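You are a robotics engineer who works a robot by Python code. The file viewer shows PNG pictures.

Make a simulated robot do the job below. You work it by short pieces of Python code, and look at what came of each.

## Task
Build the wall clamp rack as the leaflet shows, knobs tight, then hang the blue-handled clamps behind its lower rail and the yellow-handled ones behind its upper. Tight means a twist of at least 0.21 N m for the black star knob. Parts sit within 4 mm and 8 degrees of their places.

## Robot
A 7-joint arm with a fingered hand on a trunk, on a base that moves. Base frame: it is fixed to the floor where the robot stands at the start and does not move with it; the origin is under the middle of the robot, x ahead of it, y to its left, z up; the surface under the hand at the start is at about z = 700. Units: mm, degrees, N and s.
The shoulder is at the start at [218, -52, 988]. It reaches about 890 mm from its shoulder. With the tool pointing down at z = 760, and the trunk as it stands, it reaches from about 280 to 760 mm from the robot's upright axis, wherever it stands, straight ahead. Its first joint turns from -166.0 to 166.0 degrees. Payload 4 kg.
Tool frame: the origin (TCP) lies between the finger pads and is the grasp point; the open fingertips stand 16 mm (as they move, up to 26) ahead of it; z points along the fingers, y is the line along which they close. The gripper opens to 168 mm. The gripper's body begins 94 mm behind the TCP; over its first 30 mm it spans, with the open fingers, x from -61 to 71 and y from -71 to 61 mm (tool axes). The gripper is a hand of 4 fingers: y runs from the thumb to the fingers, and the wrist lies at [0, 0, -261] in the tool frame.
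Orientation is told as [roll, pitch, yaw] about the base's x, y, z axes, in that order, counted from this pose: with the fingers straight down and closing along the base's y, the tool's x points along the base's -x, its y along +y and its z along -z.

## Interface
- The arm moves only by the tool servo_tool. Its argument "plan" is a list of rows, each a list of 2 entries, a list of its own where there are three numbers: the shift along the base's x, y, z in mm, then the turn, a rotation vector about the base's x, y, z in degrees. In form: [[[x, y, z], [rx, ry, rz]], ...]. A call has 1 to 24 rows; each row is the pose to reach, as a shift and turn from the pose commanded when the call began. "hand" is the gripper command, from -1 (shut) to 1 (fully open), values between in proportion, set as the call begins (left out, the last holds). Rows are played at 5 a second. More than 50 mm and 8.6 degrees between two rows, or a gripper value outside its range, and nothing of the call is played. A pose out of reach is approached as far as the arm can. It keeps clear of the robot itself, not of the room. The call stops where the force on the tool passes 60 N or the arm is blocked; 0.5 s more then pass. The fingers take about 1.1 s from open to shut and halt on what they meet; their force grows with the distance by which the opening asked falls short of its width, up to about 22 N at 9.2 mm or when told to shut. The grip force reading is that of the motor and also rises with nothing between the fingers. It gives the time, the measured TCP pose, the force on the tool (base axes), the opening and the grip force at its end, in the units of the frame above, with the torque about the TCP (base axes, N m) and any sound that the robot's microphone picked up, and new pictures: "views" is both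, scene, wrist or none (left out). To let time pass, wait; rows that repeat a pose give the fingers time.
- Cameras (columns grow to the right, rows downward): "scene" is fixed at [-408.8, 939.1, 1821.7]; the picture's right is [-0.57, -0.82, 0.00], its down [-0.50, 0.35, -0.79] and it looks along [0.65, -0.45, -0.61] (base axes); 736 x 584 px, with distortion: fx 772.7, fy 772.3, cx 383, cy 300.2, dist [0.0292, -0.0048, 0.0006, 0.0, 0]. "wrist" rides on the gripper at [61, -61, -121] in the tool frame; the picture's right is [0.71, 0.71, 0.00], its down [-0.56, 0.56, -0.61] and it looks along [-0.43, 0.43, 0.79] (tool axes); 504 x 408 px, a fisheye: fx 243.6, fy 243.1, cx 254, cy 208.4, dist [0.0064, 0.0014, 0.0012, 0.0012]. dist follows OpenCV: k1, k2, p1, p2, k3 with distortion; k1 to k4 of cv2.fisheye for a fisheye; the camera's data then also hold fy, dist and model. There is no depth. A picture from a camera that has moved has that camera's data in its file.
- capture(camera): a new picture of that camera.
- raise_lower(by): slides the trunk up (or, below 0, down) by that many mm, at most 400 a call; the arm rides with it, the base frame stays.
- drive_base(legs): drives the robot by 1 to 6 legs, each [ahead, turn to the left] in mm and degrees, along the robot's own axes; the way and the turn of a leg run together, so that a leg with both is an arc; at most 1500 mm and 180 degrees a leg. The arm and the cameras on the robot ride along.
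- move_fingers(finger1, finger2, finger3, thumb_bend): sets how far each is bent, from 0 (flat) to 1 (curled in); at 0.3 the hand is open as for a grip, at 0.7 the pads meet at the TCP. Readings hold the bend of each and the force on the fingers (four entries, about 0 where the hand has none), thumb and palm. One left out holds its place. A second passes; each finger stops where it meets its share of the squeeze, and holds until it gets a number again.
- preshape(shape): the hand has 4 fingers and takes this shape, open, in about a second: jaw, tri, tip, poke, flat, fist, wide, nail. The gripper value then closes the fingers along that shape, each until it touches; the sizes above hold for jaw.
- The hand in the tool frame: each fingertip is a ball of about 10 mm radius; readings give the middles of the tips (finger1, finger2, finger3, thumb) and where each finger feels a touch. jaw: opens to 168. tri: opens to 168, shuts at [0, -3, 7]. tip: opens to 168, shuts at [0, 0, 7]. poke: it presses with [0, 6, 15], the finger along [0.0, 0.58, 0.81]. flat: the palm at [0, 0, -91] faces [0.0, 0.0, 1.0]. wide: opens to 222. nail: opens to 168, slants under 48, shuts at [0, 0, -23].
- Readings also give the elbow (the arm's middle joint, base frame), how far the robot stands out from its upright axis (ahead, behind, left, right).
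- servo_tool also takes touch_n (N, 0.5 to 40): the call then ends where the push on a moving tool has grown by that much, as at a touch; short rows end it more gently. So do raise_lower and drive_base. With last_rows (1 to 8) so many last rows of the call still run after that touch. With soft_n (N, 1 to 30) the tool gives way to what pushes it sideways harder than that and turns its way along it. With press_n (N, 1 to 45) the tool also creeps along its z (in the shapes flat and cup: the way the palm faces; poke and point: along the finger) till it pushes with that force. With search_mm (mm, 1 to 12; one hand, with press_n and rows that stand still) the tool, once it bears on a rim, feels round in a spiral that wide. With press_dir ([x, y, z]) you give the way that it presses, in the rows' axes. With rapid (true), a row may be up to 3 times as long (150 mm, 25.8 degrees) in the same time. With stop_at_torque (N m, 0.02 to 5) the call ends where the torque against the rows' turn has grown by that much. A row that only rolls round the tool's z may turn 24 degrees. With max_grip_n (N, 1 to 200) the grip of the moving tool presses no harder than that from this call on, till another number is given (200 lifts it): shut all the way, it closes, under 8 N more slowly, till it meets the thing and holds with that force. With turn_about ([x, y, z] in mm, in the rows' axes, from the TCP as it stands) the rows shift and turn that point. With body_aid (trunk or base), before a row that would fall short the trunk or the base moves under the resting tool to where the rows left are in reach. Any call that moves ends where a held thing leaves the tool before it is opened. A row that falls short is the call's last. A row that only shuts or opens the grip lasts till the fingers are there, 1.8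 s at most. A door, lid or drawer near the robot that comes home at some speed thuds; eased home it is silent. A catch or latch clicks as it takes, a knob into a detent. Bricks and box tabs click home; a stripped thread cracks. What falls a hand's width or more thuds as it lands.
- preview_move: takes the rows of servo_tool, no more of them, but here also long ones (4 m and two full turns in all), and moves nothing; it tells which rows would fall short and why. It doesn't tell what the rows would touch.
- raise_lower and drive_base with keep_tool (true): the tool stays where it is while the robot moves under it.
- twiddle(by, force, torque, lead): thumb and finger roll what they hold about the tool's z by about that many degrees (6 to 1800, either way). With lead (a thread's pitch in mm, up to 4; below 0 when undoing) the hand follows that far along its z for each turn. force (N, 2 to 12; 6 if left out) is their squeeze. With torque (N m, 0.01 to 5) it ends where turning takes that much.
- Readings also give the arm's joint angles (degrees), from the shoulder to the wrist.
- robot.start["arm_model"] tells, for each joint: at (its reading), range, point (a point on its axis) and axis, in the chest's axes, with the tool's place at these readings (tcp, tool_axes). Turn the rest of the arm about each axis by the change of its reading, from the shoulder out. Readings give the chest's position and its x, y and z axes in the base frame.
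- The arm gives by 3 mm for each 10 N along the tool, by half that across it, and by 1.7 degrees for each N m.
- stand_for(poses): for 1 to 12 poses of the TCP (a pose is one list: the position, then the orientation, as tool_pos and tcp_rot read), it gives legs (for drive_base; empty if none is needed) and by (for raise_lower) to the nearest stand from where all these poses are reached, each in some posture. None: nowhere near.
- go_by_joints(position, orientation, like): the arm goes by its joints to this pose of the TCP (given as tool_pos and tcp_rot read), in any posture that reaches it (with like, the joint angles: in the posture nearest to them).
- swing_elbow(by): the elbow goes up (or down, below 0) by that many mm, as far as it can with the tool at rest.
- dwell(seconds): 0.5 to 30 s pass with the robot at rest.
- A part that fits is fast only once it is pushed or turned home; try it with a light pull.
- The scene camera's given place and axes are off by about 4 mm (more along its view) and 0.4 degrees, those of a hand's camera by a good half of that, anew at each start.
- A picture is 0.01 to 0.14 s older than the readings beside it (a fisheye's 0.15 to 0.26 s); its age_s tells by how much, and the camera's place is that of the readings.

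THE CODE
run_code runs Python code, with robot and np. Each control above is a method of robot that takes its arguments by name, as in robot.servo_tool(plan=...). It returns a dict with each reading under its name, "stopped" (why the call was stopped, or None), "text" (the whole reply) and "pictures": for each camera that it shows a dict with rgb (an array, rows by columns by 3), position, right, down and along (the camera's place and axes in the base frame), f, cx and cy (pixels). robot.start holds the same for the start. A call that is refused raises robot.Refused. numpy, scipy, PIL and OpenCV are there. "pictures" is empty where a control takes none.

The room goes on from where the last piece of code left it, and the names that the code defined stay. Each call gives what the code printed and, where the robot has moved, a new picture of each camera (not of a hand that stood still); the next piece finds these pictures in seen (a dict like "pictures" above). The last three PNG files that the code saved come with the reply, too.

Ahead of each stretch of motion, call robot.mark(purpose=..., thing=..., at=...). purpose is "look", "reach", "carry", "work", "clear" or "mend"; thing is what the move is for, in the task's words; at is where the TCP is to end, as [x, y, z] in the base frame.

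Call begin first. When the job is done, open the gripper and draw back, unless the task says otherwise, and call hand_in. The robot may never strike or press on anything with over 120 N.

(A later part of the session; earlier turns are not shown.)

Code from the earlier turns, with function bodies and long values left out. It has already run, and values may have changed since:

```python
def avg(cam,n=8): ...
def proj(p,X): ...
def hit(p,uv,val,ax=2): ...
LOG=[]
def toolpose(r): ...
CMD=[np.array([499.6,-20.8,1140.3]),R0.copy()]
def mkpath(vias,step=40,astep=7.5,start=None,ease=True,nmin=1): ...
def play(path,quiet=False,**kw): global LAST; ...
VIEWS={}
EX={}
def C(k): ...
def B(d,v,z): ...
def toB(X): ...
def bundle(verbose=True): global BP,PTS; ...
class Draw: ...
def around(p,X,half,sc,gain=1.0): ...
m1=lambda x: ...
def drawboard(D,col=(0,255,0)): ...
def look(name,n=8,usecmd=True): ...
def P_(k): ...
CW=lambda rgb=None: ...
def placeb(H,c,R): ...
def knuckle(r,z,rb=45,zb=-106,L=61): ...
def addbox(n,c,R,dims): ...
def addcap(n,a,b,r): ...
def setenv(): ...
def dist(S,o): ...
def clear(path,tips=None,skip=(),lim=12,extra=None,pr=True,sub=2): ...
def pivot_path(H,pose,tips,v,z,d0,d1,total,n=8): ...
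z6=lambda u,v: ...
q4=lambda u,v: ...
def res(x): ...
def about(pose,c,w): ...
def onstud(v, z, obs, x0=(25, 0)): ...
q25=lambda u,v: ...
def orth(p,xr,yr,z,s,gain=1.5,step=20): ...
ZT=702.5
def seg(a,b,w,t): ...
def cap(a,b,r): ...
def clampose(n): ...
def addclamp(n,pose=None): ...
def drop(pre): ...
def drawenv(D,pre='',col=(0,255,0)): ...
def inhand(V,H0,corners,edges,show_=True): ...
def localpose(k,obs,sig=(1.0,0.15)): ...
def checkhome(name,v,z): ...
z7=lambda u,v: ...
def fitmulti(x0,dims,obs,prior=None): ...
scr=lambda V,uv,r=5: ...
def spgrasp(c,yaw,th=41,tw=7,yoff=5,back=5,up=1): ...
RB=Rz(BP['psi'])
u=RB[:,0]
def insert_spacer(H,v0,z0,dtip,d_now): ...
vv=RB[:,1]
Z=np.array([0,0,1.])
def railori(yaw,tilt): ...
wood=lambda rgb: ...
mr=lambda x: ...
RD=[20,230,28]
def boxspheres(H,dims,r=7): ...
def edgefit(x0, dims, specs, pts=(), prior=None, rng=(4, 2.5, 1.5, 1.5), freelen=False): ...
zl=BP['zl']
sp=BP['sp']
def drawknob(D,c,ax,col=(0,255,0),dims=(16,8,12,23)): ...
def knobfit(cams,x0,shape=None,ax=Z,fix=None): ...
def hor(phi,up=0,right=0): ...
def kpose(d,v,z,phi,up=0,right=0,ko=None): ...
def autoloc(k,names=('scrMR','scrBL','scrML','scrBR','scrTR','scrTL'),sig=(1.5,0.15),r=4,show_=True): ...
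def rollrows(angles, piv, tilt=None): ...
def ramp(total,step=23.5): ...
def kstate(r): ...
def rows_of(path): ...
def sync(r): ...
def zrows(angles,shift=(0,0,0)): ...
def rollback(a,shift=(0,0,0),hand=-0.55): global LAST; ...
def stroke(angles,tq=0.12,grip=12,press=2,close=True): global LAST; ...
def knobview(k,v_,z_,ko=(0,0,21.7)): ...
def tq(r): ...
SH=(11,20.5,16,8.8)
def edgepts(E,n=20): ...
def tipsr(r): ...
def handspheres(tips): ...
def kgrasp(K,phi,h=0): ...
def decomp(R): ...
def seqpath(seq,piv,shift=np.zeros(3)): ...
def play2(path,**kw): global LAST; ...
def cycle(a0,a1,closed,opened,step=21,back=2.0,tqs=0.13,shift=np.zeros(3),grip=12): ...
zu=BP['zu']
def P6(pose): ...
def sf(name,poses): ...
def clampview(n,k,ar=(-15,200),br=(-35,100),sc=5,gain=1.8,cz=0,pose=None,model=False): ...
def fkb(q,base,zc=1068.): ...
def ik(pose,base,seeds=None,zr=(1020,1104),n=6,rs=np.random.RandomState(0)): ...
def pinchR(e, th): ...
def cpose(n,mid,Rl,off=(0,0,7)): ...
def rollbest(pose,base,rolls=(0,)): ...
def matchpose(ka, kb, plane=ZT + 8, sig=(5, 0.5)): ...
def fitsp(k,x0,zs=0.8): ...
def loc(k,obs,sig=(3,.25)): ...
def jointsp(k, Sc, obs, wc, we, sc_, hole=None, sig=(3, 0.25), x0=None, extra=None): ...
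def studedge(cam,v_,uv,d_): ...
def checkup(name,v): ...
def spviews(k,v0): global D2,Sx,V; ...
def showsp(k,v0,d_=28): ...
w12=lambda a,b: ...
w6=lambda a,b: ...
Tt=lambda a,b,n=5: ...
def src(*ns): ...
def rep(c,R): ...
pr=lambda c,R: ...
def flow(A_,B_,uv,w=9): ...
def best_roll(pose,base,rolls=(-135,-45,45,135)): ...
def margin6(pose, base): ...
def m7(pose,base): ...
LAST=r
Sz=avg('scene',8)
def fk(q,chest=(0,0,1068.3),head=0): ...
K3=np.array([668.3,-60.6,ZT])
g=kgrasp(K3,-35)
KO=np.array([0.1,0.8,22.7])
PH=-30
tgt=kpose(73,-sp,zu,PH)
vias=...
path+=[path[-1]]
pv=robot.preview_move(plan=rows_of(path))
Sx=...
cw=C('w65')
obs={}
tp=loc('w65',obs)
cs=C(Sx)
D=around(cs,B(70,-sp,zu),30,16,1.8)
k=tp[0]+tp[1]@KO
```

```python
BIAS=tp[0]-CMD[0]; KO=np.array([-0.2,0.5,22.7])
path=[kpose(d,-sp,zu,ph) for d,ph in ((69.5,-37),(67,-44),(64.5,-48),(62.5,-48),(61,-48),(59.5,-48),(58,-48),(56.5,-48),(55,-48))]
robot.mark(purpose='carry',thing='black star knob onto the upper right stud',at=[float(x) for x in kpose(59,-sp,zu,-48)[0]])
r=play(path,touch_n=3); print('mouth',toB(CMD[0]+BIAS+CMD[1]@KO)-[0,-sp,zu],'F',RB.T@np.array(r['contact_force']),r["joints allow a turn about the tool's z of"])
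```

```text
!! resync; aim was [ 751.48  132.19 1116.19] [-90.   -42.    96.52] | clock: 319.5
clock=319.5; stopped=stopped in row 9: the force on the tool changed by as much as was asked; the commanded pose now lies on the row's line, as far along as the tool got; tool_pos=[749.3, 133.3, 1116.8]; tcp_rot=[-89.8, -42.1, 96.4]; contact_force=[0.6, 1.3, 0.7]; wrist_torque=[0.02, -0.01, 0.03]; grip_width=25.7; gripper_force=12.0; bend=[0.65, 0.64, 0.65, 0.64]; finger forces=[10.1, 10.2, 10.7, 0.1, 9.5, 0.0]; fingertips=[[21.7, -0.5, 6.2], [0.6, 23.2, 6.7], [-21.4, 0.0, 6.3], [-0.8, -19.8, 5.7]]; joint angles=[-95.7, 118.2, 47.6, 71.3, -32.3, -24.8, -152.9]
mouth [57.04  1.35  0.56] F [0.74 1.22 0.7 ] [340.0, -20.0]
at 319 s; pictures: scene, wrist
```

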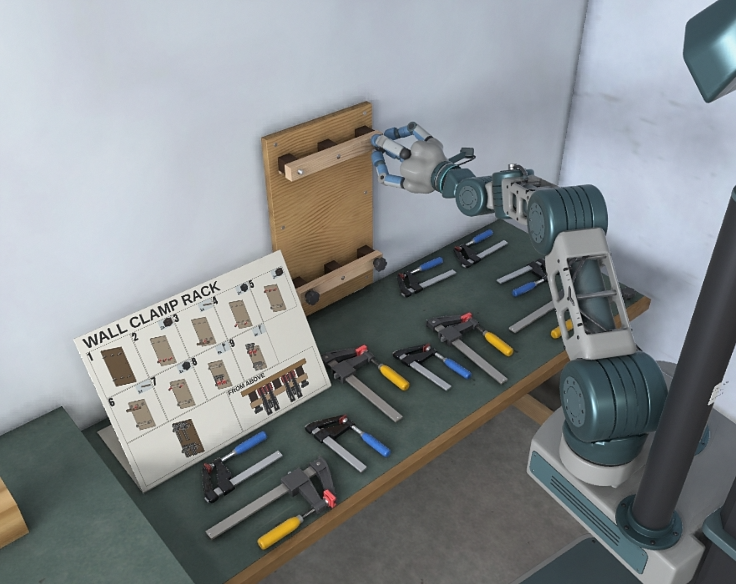

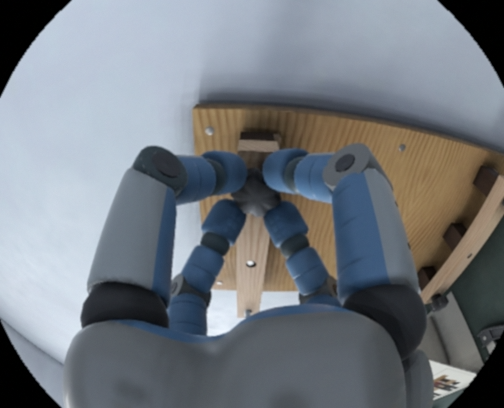

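```python
def locw(k,names=('scrTR','scrMR','scrTL','scrML')):
    cw=C(k); obs={}
    for n in names:
        uv=proj(cw,PTS[n])[0]; b=scr(VIEWS[k],uv,5); b=scr(VIEWS[k],b,4.5); obs[n]=np.array(b)
    return loc(k,obs)
p=look('w66',usecmd=False); tp=locw('w66',('scrTR','scrMR','scrTL')); knobview('w66',-sp,zu,KO); print('mouth',toB(tp[0]+tp[1]@KO)-[0,-sp,zu])
Sx=avg('scene',8); cs=C(Sx); D=around(cs,B(70,-sp,zu),30,16,1.8); k=tp[0]+tp[1]@KO; D.ring(k,tp[1][:,2],8.8); D.ring(k-tp[1][:,2]*18.5,tp[1][:,2],16); D.ring(B(52,-sp,zu),u,8.8,(255,0,0)); D.save('b.png')
```

```text
local [ 5.13 -2.77  2.48 -3.41 -0.09  1.85] [ -8.68 -14.84  -8.68  10.19  21.9    8.72]
real-cmd [ 2.2   0.06 -4.22] [-3.44  0.33  1.78]
mouth [56.9   2.36 -3.95]
at 319 s; pictures: loc.png, a.png, b.png
```

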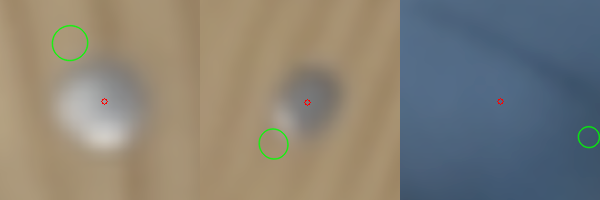

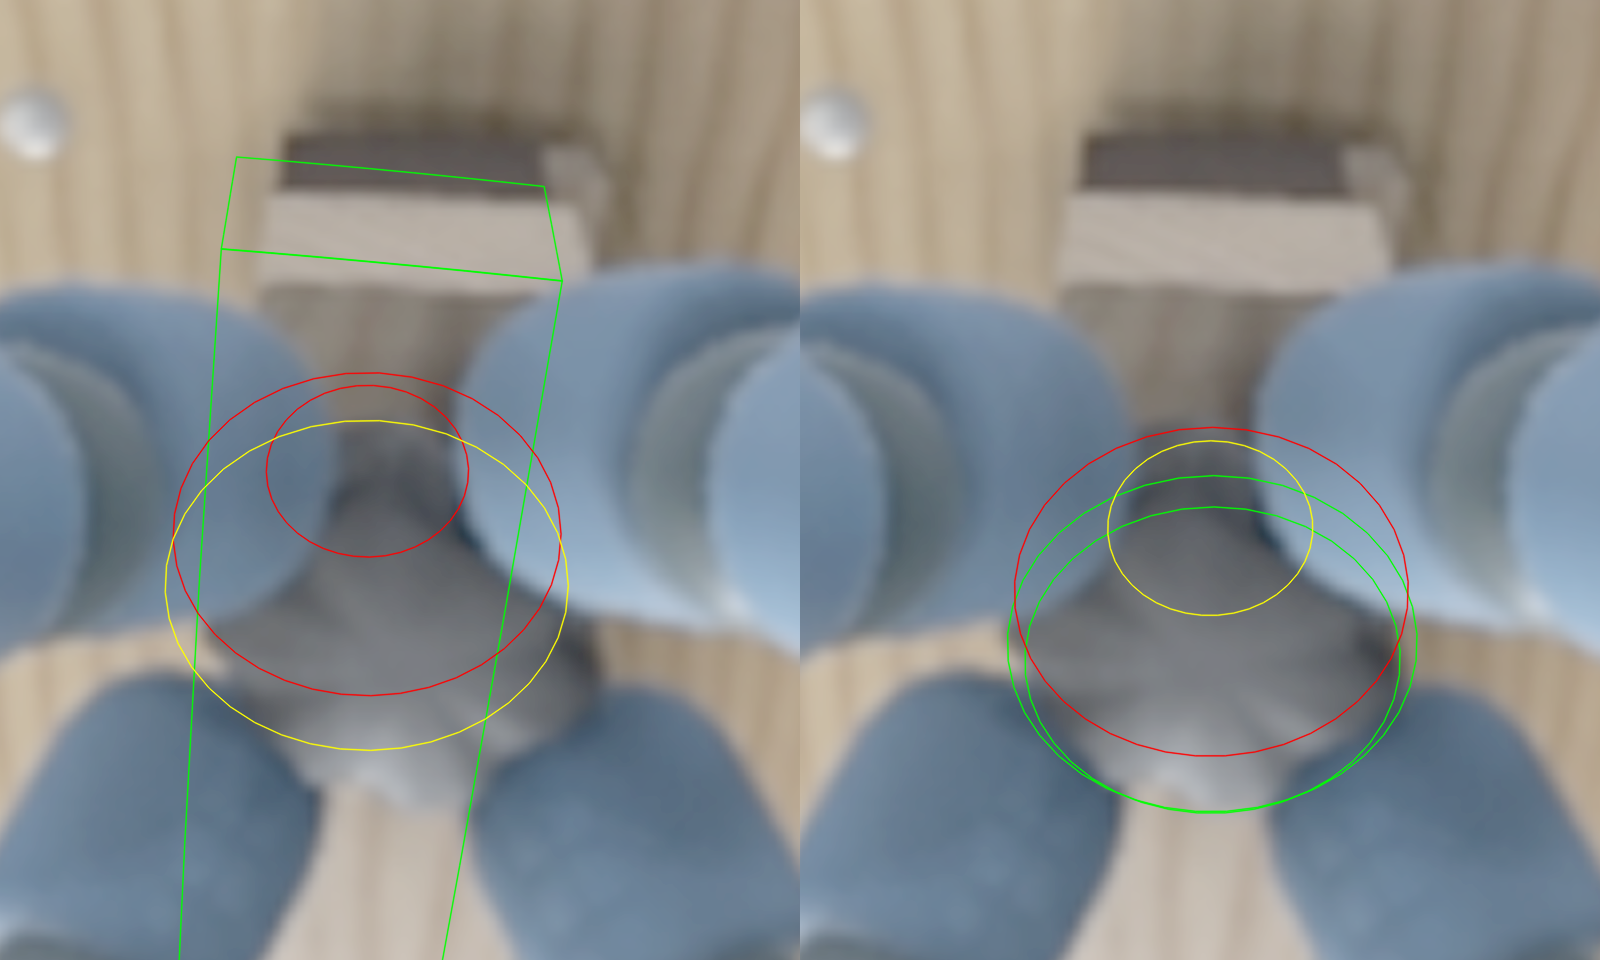

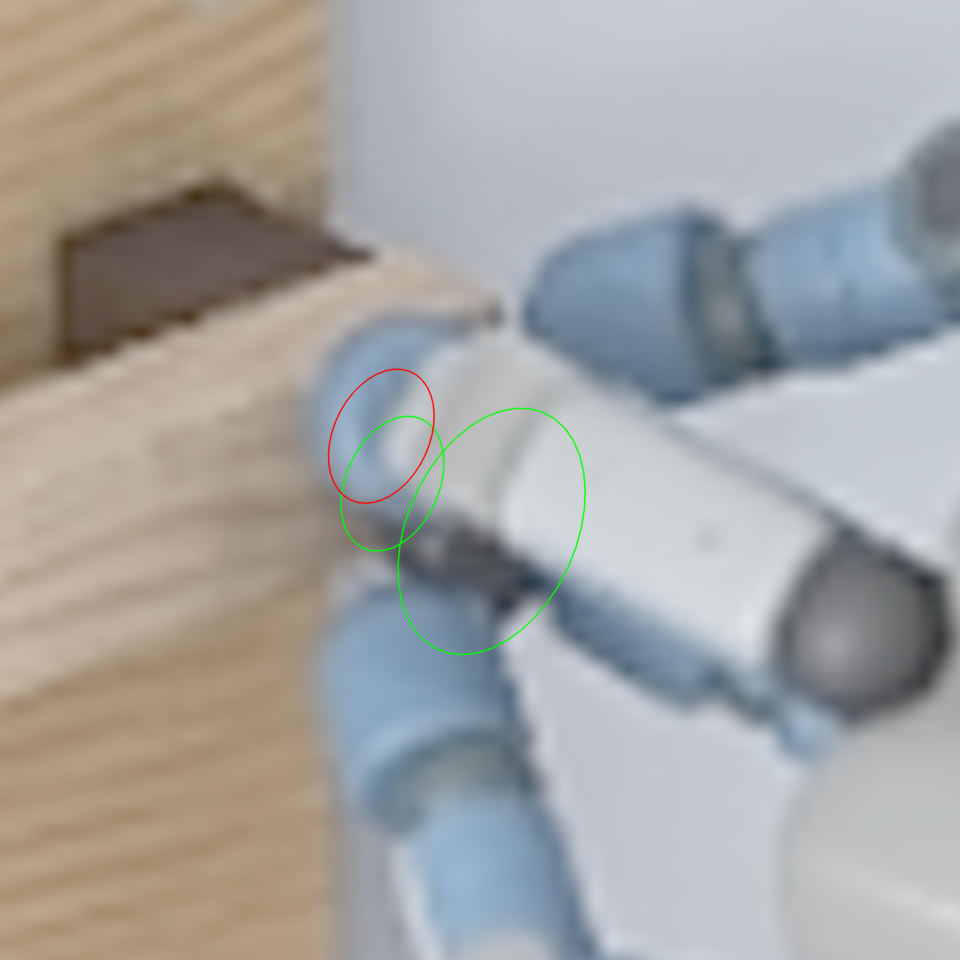

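```python
EX.pop('w66'); tp=locw('w66',('scrTR','scrMR')); knobview('w66',-sp,zu,KO); print('mouth',toB(tp[0]+tp[1]@KO)-[0,-sp,zu])
# how the lower knobs went: axial place over the strokes
for r_ in LOG:
    if isinstance(r_,dict) and 'tool_pos' in r_:
        p_,R_=toolpose(r_); b=toB(p_+R_@np.array([0,0,22.7]))
        if abs(b[2]-zl)<8 and abs(abs(b[1])-sp)<6 and b[0]<72 and abs(R_[2,2])<0.5: print(r_['clock'],b.round(1),np.round(decomp(R_)),np.round(RB.T@np.array(r_['contact_force']),1),r_['grip_width'],(r_['stopped'] or '')[:25])
```

```text
local [ 1.18 -0.74 -0.09 -0.03 -0.02 -0.03] [ 0.04  0.03 -0.03 -0.09]
real-cmd [ 1.43 -0.85 -0.97] [-0.07  0.01 -0.09]
mouth [57.64  0.73 -0.52]
93.3 [ 67.9 -93.2 819.4] [-68.  -0.   0.] [-0.7 -0.   0.1] 24.5 
95.2 [ 60.5 -93.4 820.1] [-68.   2.   0.] [-0.  -0.4 -0.1] 24.6 stopped in row 7: the for
99.1 [ 57.6 -94.7 818.8] [-82.   4.   0.] [-5.9 -1.5 -1.7] 25.5 
100.2 [ 57.9 -93.8 819.7] [-82.   4.   0.] [ 2.7 -0.4 -0.7] 25.4 
103.9 [ 58.6 -92.2 821.3] [-31.   4.   0.] [-1.1 -0.2  1.1] 39.8 
109.0 [ 56.9 -91.7 820.1] [-81.   4.   1.] [-3.   1.8  0.1] 26.8 
112.7 [ 56.9 -93.  820.2] [-31.   4.   1.] [0.7 0.7 0.7] 37.0 
117.5 [ 54.6 -92.1 820.8] [-82.   4.   1.] [-3.   2.  -0.3] 25.9 
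121.8 [ 54.2 -92.6 820.7] [-31.   4.   1.] [-0.6  0.1  0.2] 37.9 
126.6 [ 52.3 -92.2 820.6] [-82.   4.   1.] [-1.4  2.5  0.5] 27.0 
128.3 [ 52.2 -92.3 820.7] [-30.   4.   1.] [-1.5  0.5 -0.9] 26.1 
132.2 [ 51.6 -91.7 820.3] [72.  4.  1.] [ 0.5 -0.3 -0.6] 37.4 
137.2 [ 50.8 -92.2 820.1] [-117.    4.    1.] [-1.8 -0.5 -0.3] 27.4 stopped in row 16: the to
153.5 [ 71.7  96.9 822.8] [121.   0.   3.] [ 0.4 -0.2 -0.7] 24.4 
154.9 [ 64.2  98.4 818.4] [121.   0.   4.] [-1.2 -0.7 -0.2] 25.0 stopped in row 5: the for
157.6 [ 59.2  99.2 820.3] [-113.    0.    8.] [-4.   2.3  3.9] 25.7 
158.7 [ 58.3 100.1 821.2] [-113.   -0.    8.] [-0.2  2.9  2.1] 24.6 
159.8 [ 61.8  97.1 820.2] [-114.    0.    8.] [0.3 0.7 1.2] 24.4 
162.3 [ 58.2  99.2 818.7] [31.  4.  8.] [-0.8 -1.8 -2.4] 24.9 
165.7 [ 57.1 100.4 820.8] [-122.    4.    7.] [-2.3  0.7  4.9] 24.5 
169.8 [ 56.1 100.2 820.9] [-112.    5.    7.] [-2.7 -0.4 -0.1] 23.9 
170.9 [ 56.5 100.3 820.7] [-112.    5.    7.] [3.4 2.7 2.6] 23.7 
172.3 [ 59.4  99.3 817.6] [-112.    6.   11.] [0.5 0.  0.2] 34.4 
177.1 [ 58.6 100.5 817.5] [-139.    6.   11.] [0.2 0.3 0.2] 33.7 
177.9 [ 57.1  97.8 817.8] [-139.    5.    7.] [-0.7 -0.7  0.2] 26.7 
184.2 [ 57.7  99.5 817.9] [-147.    6.   11.] [-0.2 -0.2  0. ] 38.2 
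187.7 [ 58.4 100.2 817.6] [-100.    7.   12.] [-1.1 -0.4  0.4] 36.7 
189.0 [ 54.3  99.4 818.1] [-100.    6.    8.] [-0.2  1.9 -0.1] 26.0 
192.7 [ 55.1  97.9 819.9] [-159.    5.    6.] [-2.2 -1.7 -3.2] 26.1 
194.2 [ 57.6 100.1 819.3] [-159.    6.   10.] [0.1 0.5 0.2] 34.4 
199.0 [ 55.3 100.4 819.8] [-108.    6.    8.] [-1.7  0.9  0. ] 22.2 
202.6 [ 53.4  99.8 818.7] [-163.    5.    6.] [-1.5 -0.4 -0.2] 26.4 
210.5 [ 52.   99.5 820. ] [65.  3.  7.] [0.4 0.1 0.1] 26.4 stopped in row 9: the tor
211.6 [ 52.   99.7 819.6] [74.  5.  7.] [ 0.4 -0.8  0.2] 27.3 stopped in row 4: the tor
213.7 [ 52.1  99.6 819.5] [82.  5.  7.] [ 3.5 -0.5 -2.4] 27.7
at 319 s; pictures: loc.png, a.png
```

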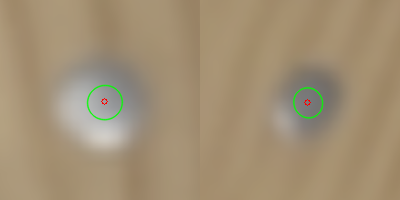

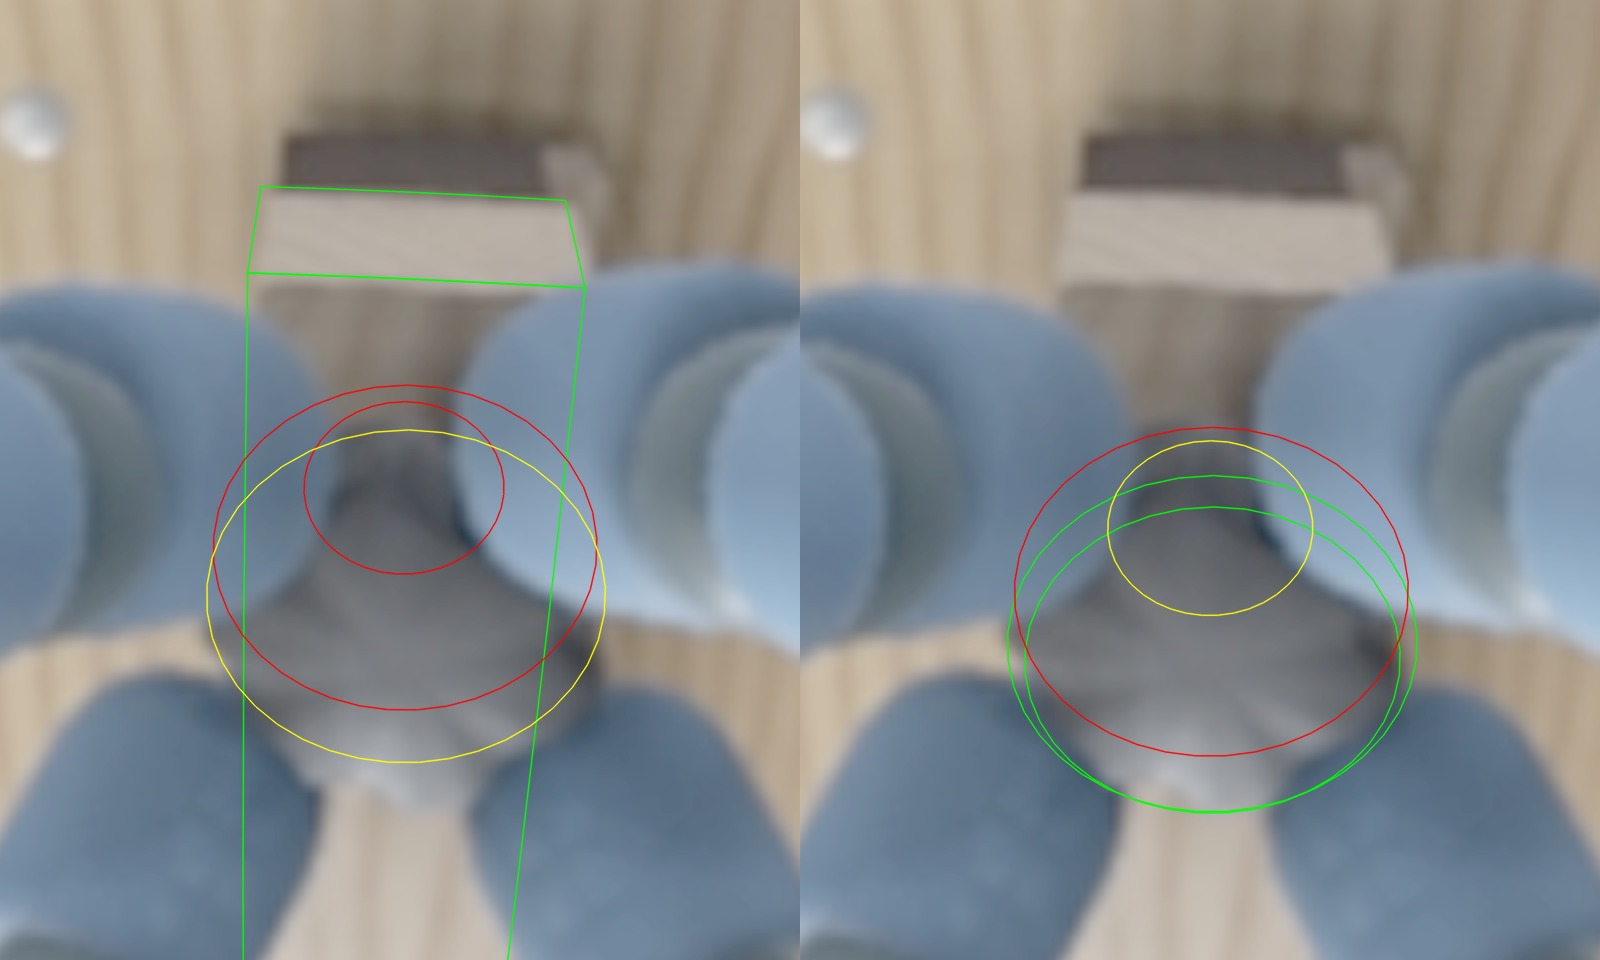

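```python
piv=np.array([-0.2,0.3,6.5]); ph=decomp(CMD[1])[0]
robot.mark(purpose='work',thing='screw the black star knob on, upper right',at=[float(x) for x in CMD[0]])
r=play2(seqpath([(ph+a,0,0) for a in ramp(300,21)],piv,-vv*0.5),press_n=2.5,stop_at_torque=0.13); print(r['grip_width'],r.get('mean force'),r["joints allow a turn about the tool's z of"]); print(r['text'].split('\n')[-3:])
```

```text
323.2 None F [-2.63  6.04 -0.1 ] tq -0.001 tcp [  80.5   -91.17 1115.1 ] fk [  80.96  -90.67 1116.06] [-107.9    0.     0. ] [-52.5, 79.2, 26.3, 111.4, -44.5, -38.1, 130.8] [10.4, 10.7, 12.0, 0.1, 10.6, 0.1] None
26.0 None [40.0, -320.0]
['stands out: [781.0, 260.0, 267.0, 267.0]', 'chest position: [-9.6, 85.5, 1068.5]', 'chest axes: [[1.0, -0.0012, 0.0004], [0.0012, 1.0, -0.0009], [-0.0004, 0.0009, 1.0]]']
at 323 s; pictures: scene, wrist
```

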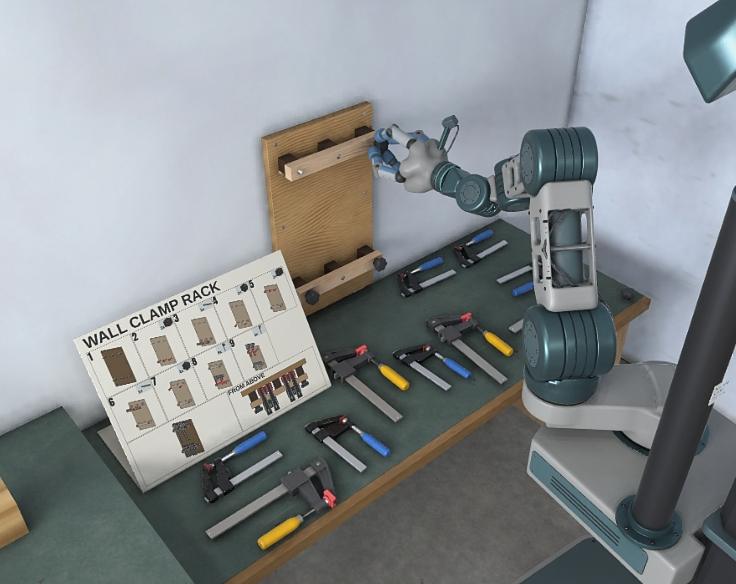

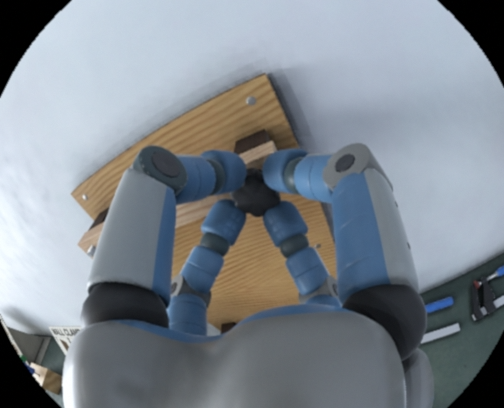

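```python
P0=(CMD[0].copy(),CMD[1].copy())
r=play2([(P0[0]+vv*1.5-u*1.3,P0[1]),(P0[0]+vv*1.8-u*2.8,P0[1]),(P0[0]+vv*1.8-u*2.8,P0[1])]); print(r.get('mean force'),r['grip_width'])
```

```text
324.3 None F [2.91 2.59 0.9 ] tq 0.032 tcp [  80.97  -90.91 1115.1 ] fk [  81.45  -91.13 1116.85] [-107.9    0.     0. ] [-52.7, 79.3, 26.0, 111.8, -44.1, -38.4, 130.9] [10.1, 10.5, 10.7, 0.0, 10.3, 0.0] None
None 26.4
at 324 s; pictures: scene, wrist
```

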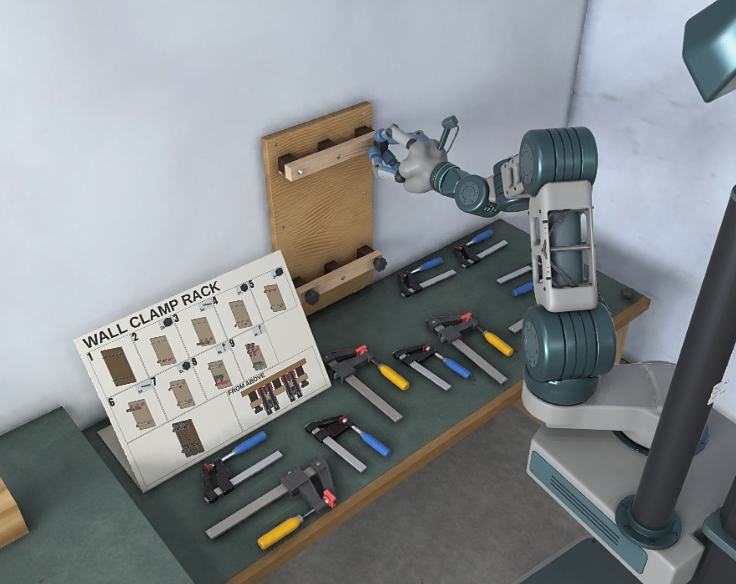

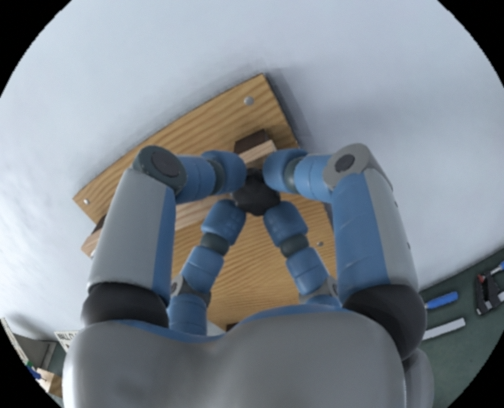

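```python
piv=np.array([0,0,6.5])
r=cycle(252,-42,(0,0),(0,0),shift=u*1.2+vv*0.8); print(r['grip_width'],r["joints allow a turn about the tool's z of"])
```

```text
327.8 None F [ 0.16  0.49 -0.1 ] tq 0.028 tcp [  80.92  -92.23 1114.9 ] fk [  81.29  -90.99 1115.57] [-42.   0.   0.] [-86.6, 110.9, 43.0, 80.9, -35.9, -28.5, -151.4] [0.0, 0.0, 0.1, 0.0, 0.0, 0.0] None
allow 330.0 turn 294
332.6 None F [-0.72 -0.12  0.1 ] tq 0.068 tcp [  79.05  -92.64 1114.8 ] fk [  78.79  -90.08 1116.09] [-108.    0.    0.] [-47.6, 73.5, 24.6, 115.1, -44.8, -40.1, 129.6] [11.3, 11.9, 9.9, 0.1, 9.1, 0.0] None
27.7 [40.0, -320.0]
at 333 s; pictures: scene, wrist
```

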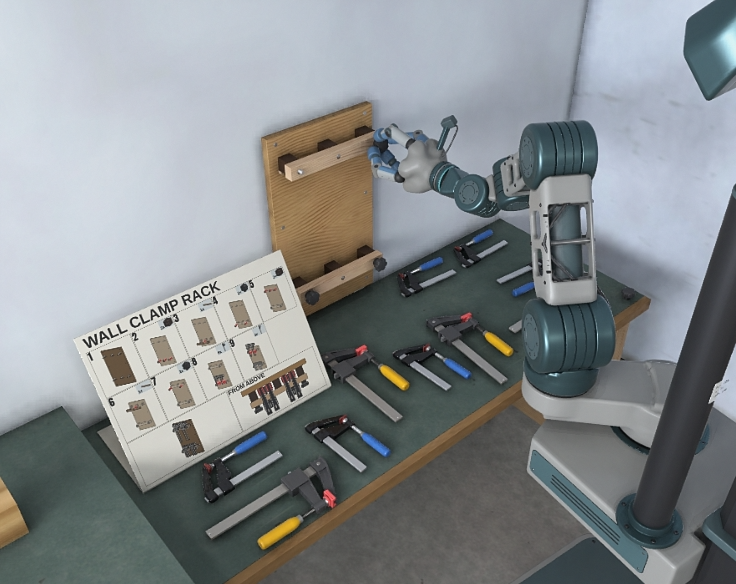

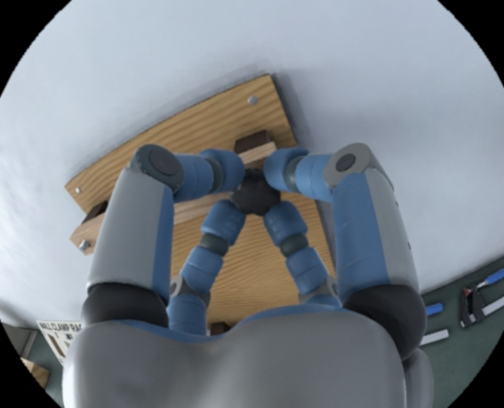

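```python
def recentre(v_,z_):
    b=toB(CMD[0]); return vv*(v_-b[1])+Z*(z_-b[2])
for i in range(2):
    r=cycle(252,-42,(0,0),(0,0),shift=recentre(-91.5,1115.3)); print(r['grip_width'])
    if r['stopped'] or abs(RB.T@np.array(r['contact_force'])).max()>7: break
```

```text
336.0 None F [-0.77  0.29  0.1 ] tq 0.009 tcp [  78.98  -90.23 1116.6 ] fk [  78.03  -89.83 1117.18] [-42.   0.   0.] [-75.6, 100.9, 36.8, 91.3, -38.4, -31.7, -155.1] [0.0, 0.1, 0.0, 0.1, 0.0, 0.0] None
allow 330.0 turn 294
341.5 None F [-2.69  0.21  0.4 ] tq 0.025 tcp [  77.47  -90.2  1115.  ] fk [  75.86  -89.83 1115.46] [-108.    0.    0.] [-43.7, 68.4, 22.4, 117.3, -43.4, -40.5, 130.6] [9.6, 12.5, 9.7, 0.0, 10.4, 0.0] None
27.7
345.1 None F [-0.22 -0.18  0.  ] tq -0.01 tcp [  75.75  -91.91 1118.5 ] fk [  75.4  -91.  1118. ] [-42.   0.   0.] [-66.4, 92.2, 33.1, 99.1, -40.3, -34.7, -157.9] [0.0, 0.1, 0.1, 0.1, 0.1, 0.0] None
allow 330.0 turn 294
350.2 None F [-2.43  2.49 -0.6 ] tq 0.015 tcp [  74.4   -90.66 1116.6 ] fk [  73.47  -90.61 1117.61] [-108.    0.    0.] [-40.4, 64.5, 22.3, 118.9, -43.9, -42.2, 129.5] [8.4, 12.7, 9.9, 0.0, 9.6, 0.0] None
25.8
at 350 s; pictures: scene, wrist
```

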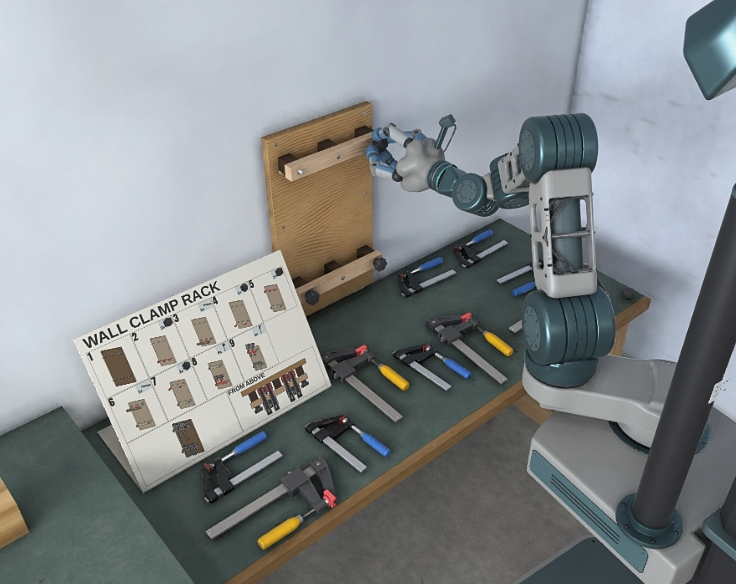

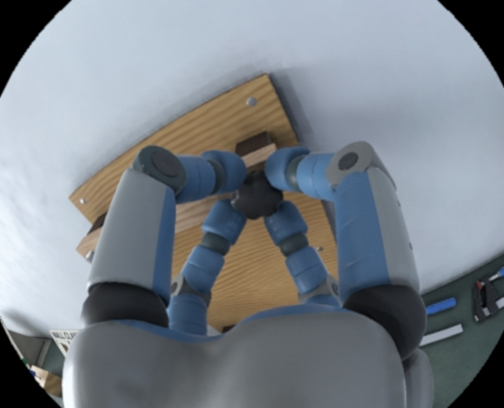

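```python
def offc():
    t=np.array(LAST['fingertips']); o=np.array([(t[0,0]+t[2,0])/2,(t[1,1]+t[3,1])/2,0]); return CMD[1]@o
print(RB.T@offc(),LAST['fingertips'],toB(CMD[0]))
p=look('w67',usecmd=False); tp=locw('w67',('scrTR','scrMR')); print('real tcp',toB(tp[0])-[0,-sp,zu]); knobview('w67',-sp,zu,KO)
```

```text
[-0.   -1.55 -1.39] [[22.5, -0.2, 6.6], [0.0, 23.1, 7.4], [-20.4, 0.3, 6.6], [0.1, -19.5, 5.9]] [  73.67  -91.03 1116.69]
local [-3.02 -1.41  0.32 -3.94 -0.8  -0.02] [-5.82  2.55  9.08 -3.18]
real-cmd [-2.46 -7.28 -2.14] [-3.79 -0.56  0.18]
real tcp [76.13 -3.64 -1.51]
at 350 s; pictures: loc.png, a.png
```

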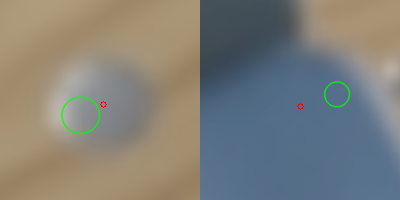

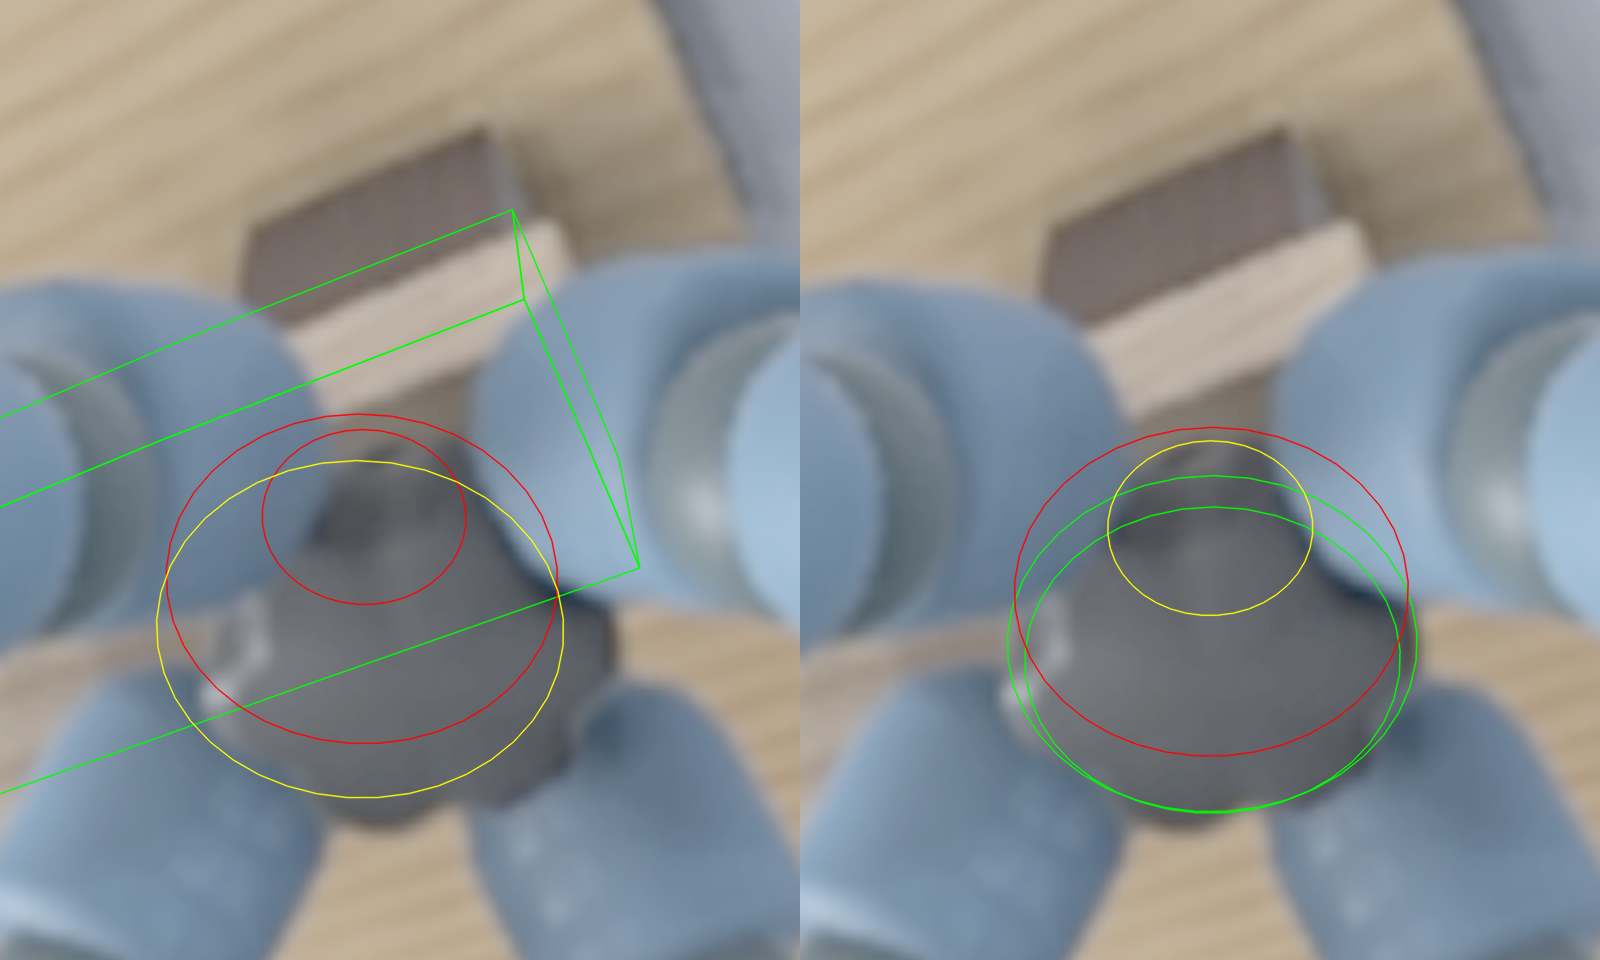

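```python
EX.pop('w67')
r=cycle(252,-42,(0,0),(0,0),shift=recentre(-91.5,1115.8)-u*1.3); print(r['grip_width'],r['stopped'])
```

```text
353.7 None F [-0.26  0.33  0.  ] tq 0.042 tcp [  75.37  -92.96 1116.7 ] fk [  74.82  -89.46 1116.74] [-42.   0.   0.] [-53.4, 79.4, 27.3, 109.5, -43.3, -37.9, -162.4] [0.0, 0.0, 0.0, 0.1, 0.1, 0.1] None
allow 330.0 turn 294
358.9 None F [-0.18  1.03  0.  ] tq 0.025 tcp [  72.29  -92.51 1115.3 ] fk [  73.01  -89.91 1115.35] [-108.    0.    0.] [-38.0, 61.3, 21.1, 120.3, -42.8, -42.7, 129.9] [11.9, 11.7, 12.2, 0.1, 9.8, 0.0] None
25.2 None
at 359 s; pictures: scene, wrist
```

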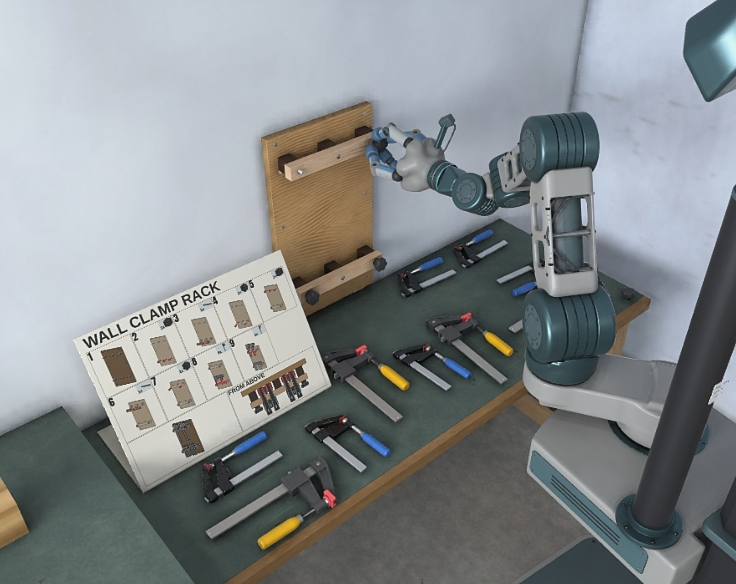

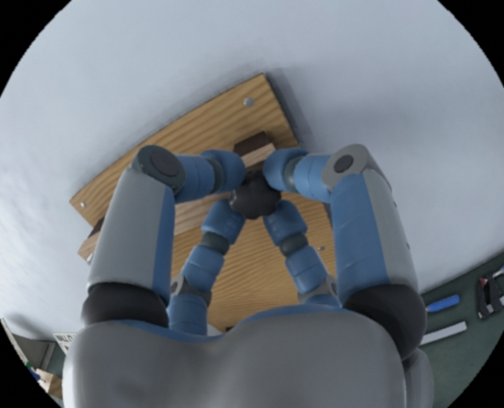

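```python
r=cycle(252,45,(0,0),(0,0),step=14,shift=recentre(-91.5,1115.8)-u*1.8); print(r['grip_width'],r['stopped'])
```

```text
361.7 None F [-0.33 -0.26  0.3 ] tq 0.058 tcp [  75.01  -91.59 1117.  ] fk [  74.56  -89.37 1116.07] [45.  0.  0.] [-37.9, 60.7, 20.0, 120.7, -41.4, -42.3, -76.1] [0.1, 0.1, 0.0, 0.0, 0.1, 0.0] None
allow 240.0 turn 205.0
365.0 stopped in row 8: the torque grew by the amount asked; the commanded pose is now the measured one F [ 0.19 -1.83  0.3 ] tq -0.238 tcp [  72.98  -92.33 1116.  ] fk [  73.01  -90.91 1116.47] [105.7   0.   -0. ] [-36.6, 59.3, 20.0, 120.9, -41.7, -42.6, -15.4] [10.7, 10.5, 13.3, 0.1, 10.1, 0.0] None
29.1 stopped in row 8: the torque grew by the amount asked; the commanded pose is now the measured one
at 365 s; pictures: scene, wrist
```

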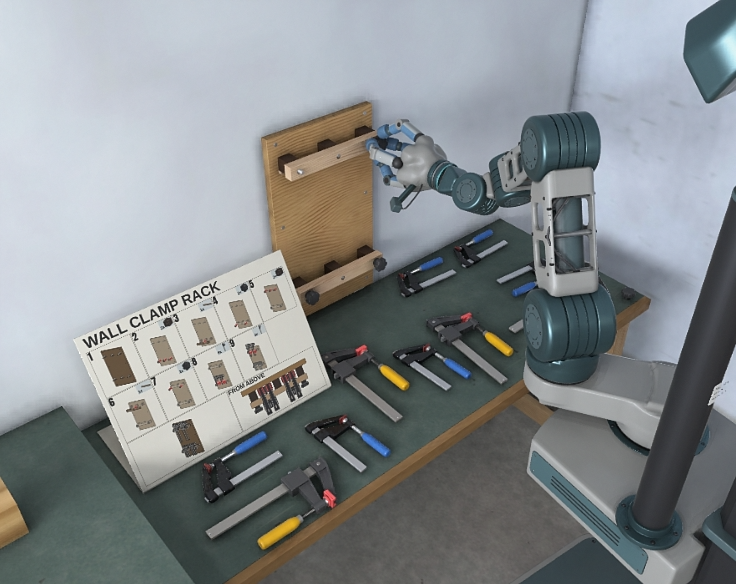

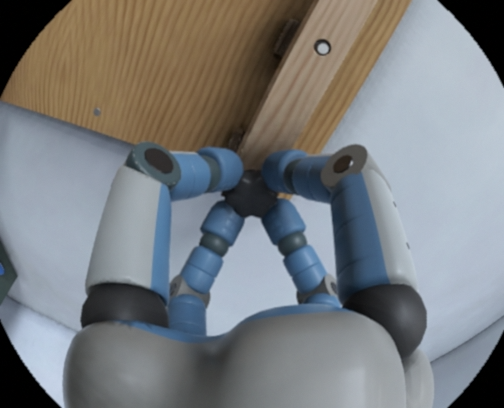

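```python
for r_ in LOG:
    if isinstance(r_,dict) and 'tool_pos' in r_ and (136<r_['clock']<143 or 209<r_['clock']<215 or r_['clock']>364):
        p_,R_=toolpose(r_); print(r_['clock'],np.round(decomp(R_)),round(-float(np.dot(r_['wrist_torque'],R_[:,2])),3),r_['grip_width'],r_['finger forces'],(r_['stopped'] or '')[:40],r_.get('sound'))
print(LAST['text'])
p=look('w68',usecmd=False); D=Draw(CW(p['rgb']),(205,135,305,245),10,2.4); D.ring(KO-[0,0,18.5],Z,16); D.save('a.png')
```

```text
137.2 [-117.    4.    1.] 0.05 27.4 [9.8, 10.1, 11.1, 0.1, 9.6, 0.1] stopped in row 16: the torque grew by th None
210.5 [65.  3.  7.] 0.015 26.4 [9.8, 11.7, 10.7, 0.0, 11.7, 0.1] stopped in row 9: the torque grew by the None
211.6 [74.  5.  7.] 0.204 27.3 [9.2, 12.2, 10.4, 0.0, 11.4, 0.0] stopped in row 4: the torque grew by the None
213.7 [82.  5.  7.] 0.434 27.7 [9.5, 11.7, 10.2, 0.0, 12.0, 0.0]  None
365.0 [106.   0.  -0.] -0.238 29.1 [10.7, 10.5, 13.3, 0.1, 10.1, 0.0] stopped in row 8: the torque grew by the None
clock: 365.0
tool_pos: [757.9, 135.5, 1116.0]
tcp_rot: [90.0, 15.7, -83.5]
contact_force: [0.4, -1.8, 0.3]
wrist_torque: [0.24, 0.0, -0.04]
grip_width: 29.1
gripper_force: 11.9
shape: jaw
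bend: [0.65, 0.65, 0.64, 0.63]
finger forces: [10.7, 10.5, 13.3, 0.1, 10.1, 0.0]
fingertips: [[21.0, 0.9, 5.6], [-0.6, 20.2, 6.4], [-22.2, -0.5, 6.5], [0.3, -22.7, 5.4]]
touch: [[14.1, -0.7, 7.0], [0.9, 12.4, 5.9], [-16.3, 1.0, 6.4], [-0.8, -16.3, 4.9]]
joint angles: [-36.6, 59.3, 20.0, 120.9, -41.7, -42.6, -15.4]
elbow: [299.5, 134.3, 1301.5]
joints allow a turn about the tool's z of: [180.0, -160.0]
trunk travel left (down, up): [-551.0, 39.0]
robot x, y, heading: [-7.3, 81.6, -0.0]
stands out: [789.0, 260.0, 267.0, 267.0]
chest position: [-9.2, 85.3, 1067.0]
chest axes: [[1.0, -0.0015, 0.0], [0.0015, 1.0, 0.0001], [0.0, -0.0001, 1.0]]
stopped in row 8: the torque grew by the amount asked; the commanded pose is now the measured one
at 365 s; pictures: a.png
```

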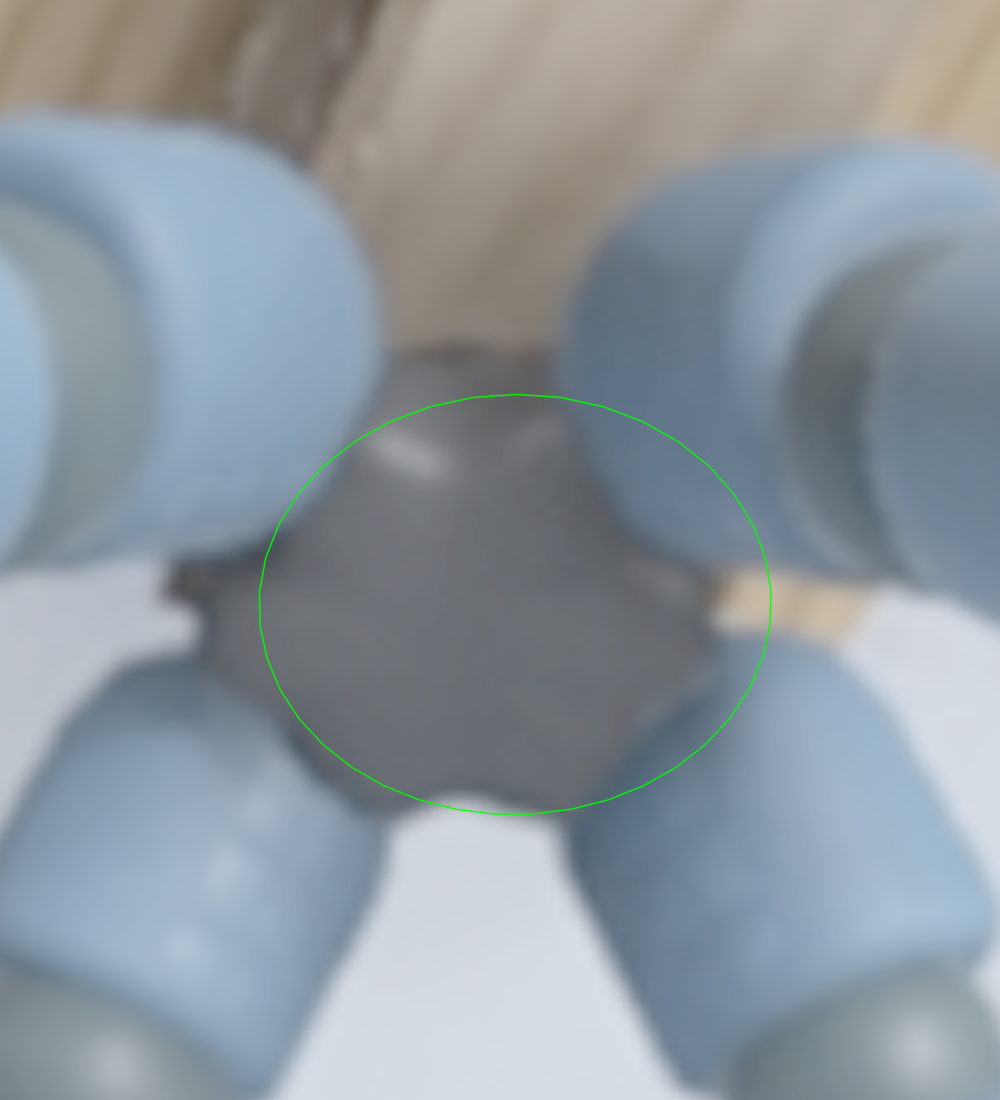

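```python
ph=decomp(CMD[1])[0]
r=play2(seqpath([(ph+a,0,0) for a in (4,8,11,11)],piv)); print(r['grip_width'],r['wrist_torque'])
```

```text
366.3 None F [ 0.13 -0.62 -0.3 ] tq 0.293 tcp [  73.    -92.53 1116.1 ] fk [  73.07  -90.93 1116.8 ] [116.7   0.    0. ] [-36.6, 59.3, 19.9, 120.9, -41.6, -42.5, -5.2] [10.0, 9.1, 10.4, 0.0, 9.1, 0.1] None
28.8 [-0.29, -0.04, 0.03]
at 366 s; pictures: scene, wrist
```

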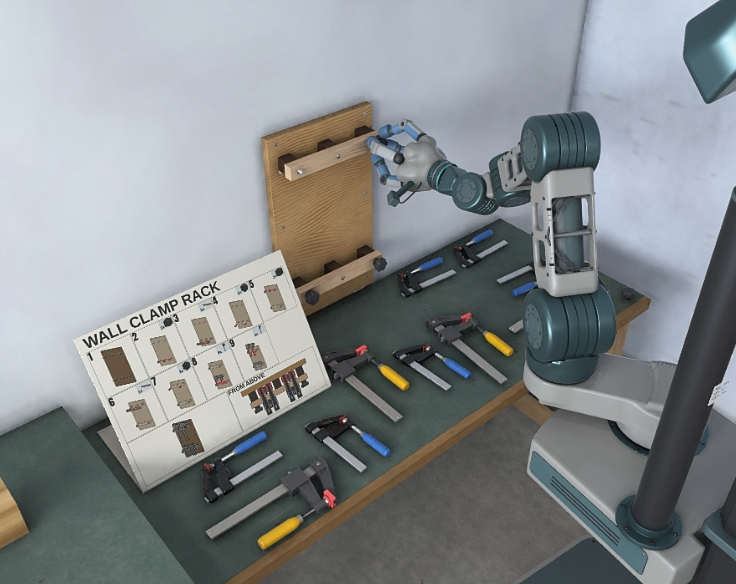

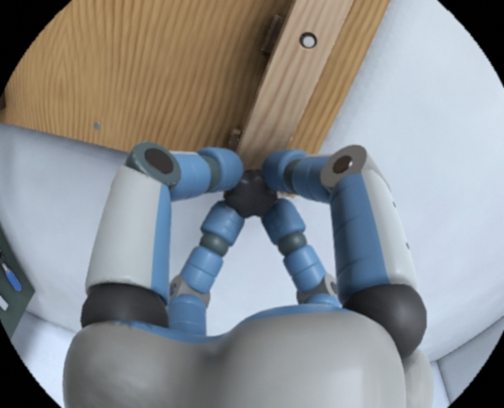

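```python
ph=decomp(CMD[1])[0]
r=play2(seqpath([(ph+a,0,0) for a in (1.6,1.6)],piv)); print(r['grip_width'],r['wrist_torque'],r.get('mean force'))
Sk=avg('scene',8); cs=C(Sk)
K4=hit(cs,(627,294),ZT+12); print(K4)
cams=[C(Sz)]; x=knobfit(cams,[455,-372],shape=SH); print(x)
D=around(C(Sz),np.r_[x,ZT+10],25,16,1.8); D.ring(np.r_[x,ZT+18.5],Z,16); D.ring(np.r_[x,ZT],Z,8.8); D.save('a.png')
```

```text
367.2 None F [ 0.71  0.02 -0.3 ] tq 0.322 tcp [  73.    -92.53 1116.1 ] fk [  73.17  -90.75 1117.43] [118.3   0.    0. ] [-36.6, 59.3, 19.9, 120.9, -41.7, -42.6, -3.6] [10.2, 9.2, 10.5, 0.0, 9.0, 0.1] None
28.8 [-0.32, -0.04, 0.01] None
[ 459.01 -364.83  714.5 ]
[ 465.03 -376.17]
at 367 s; pictures: scene, wrist, a.png
```

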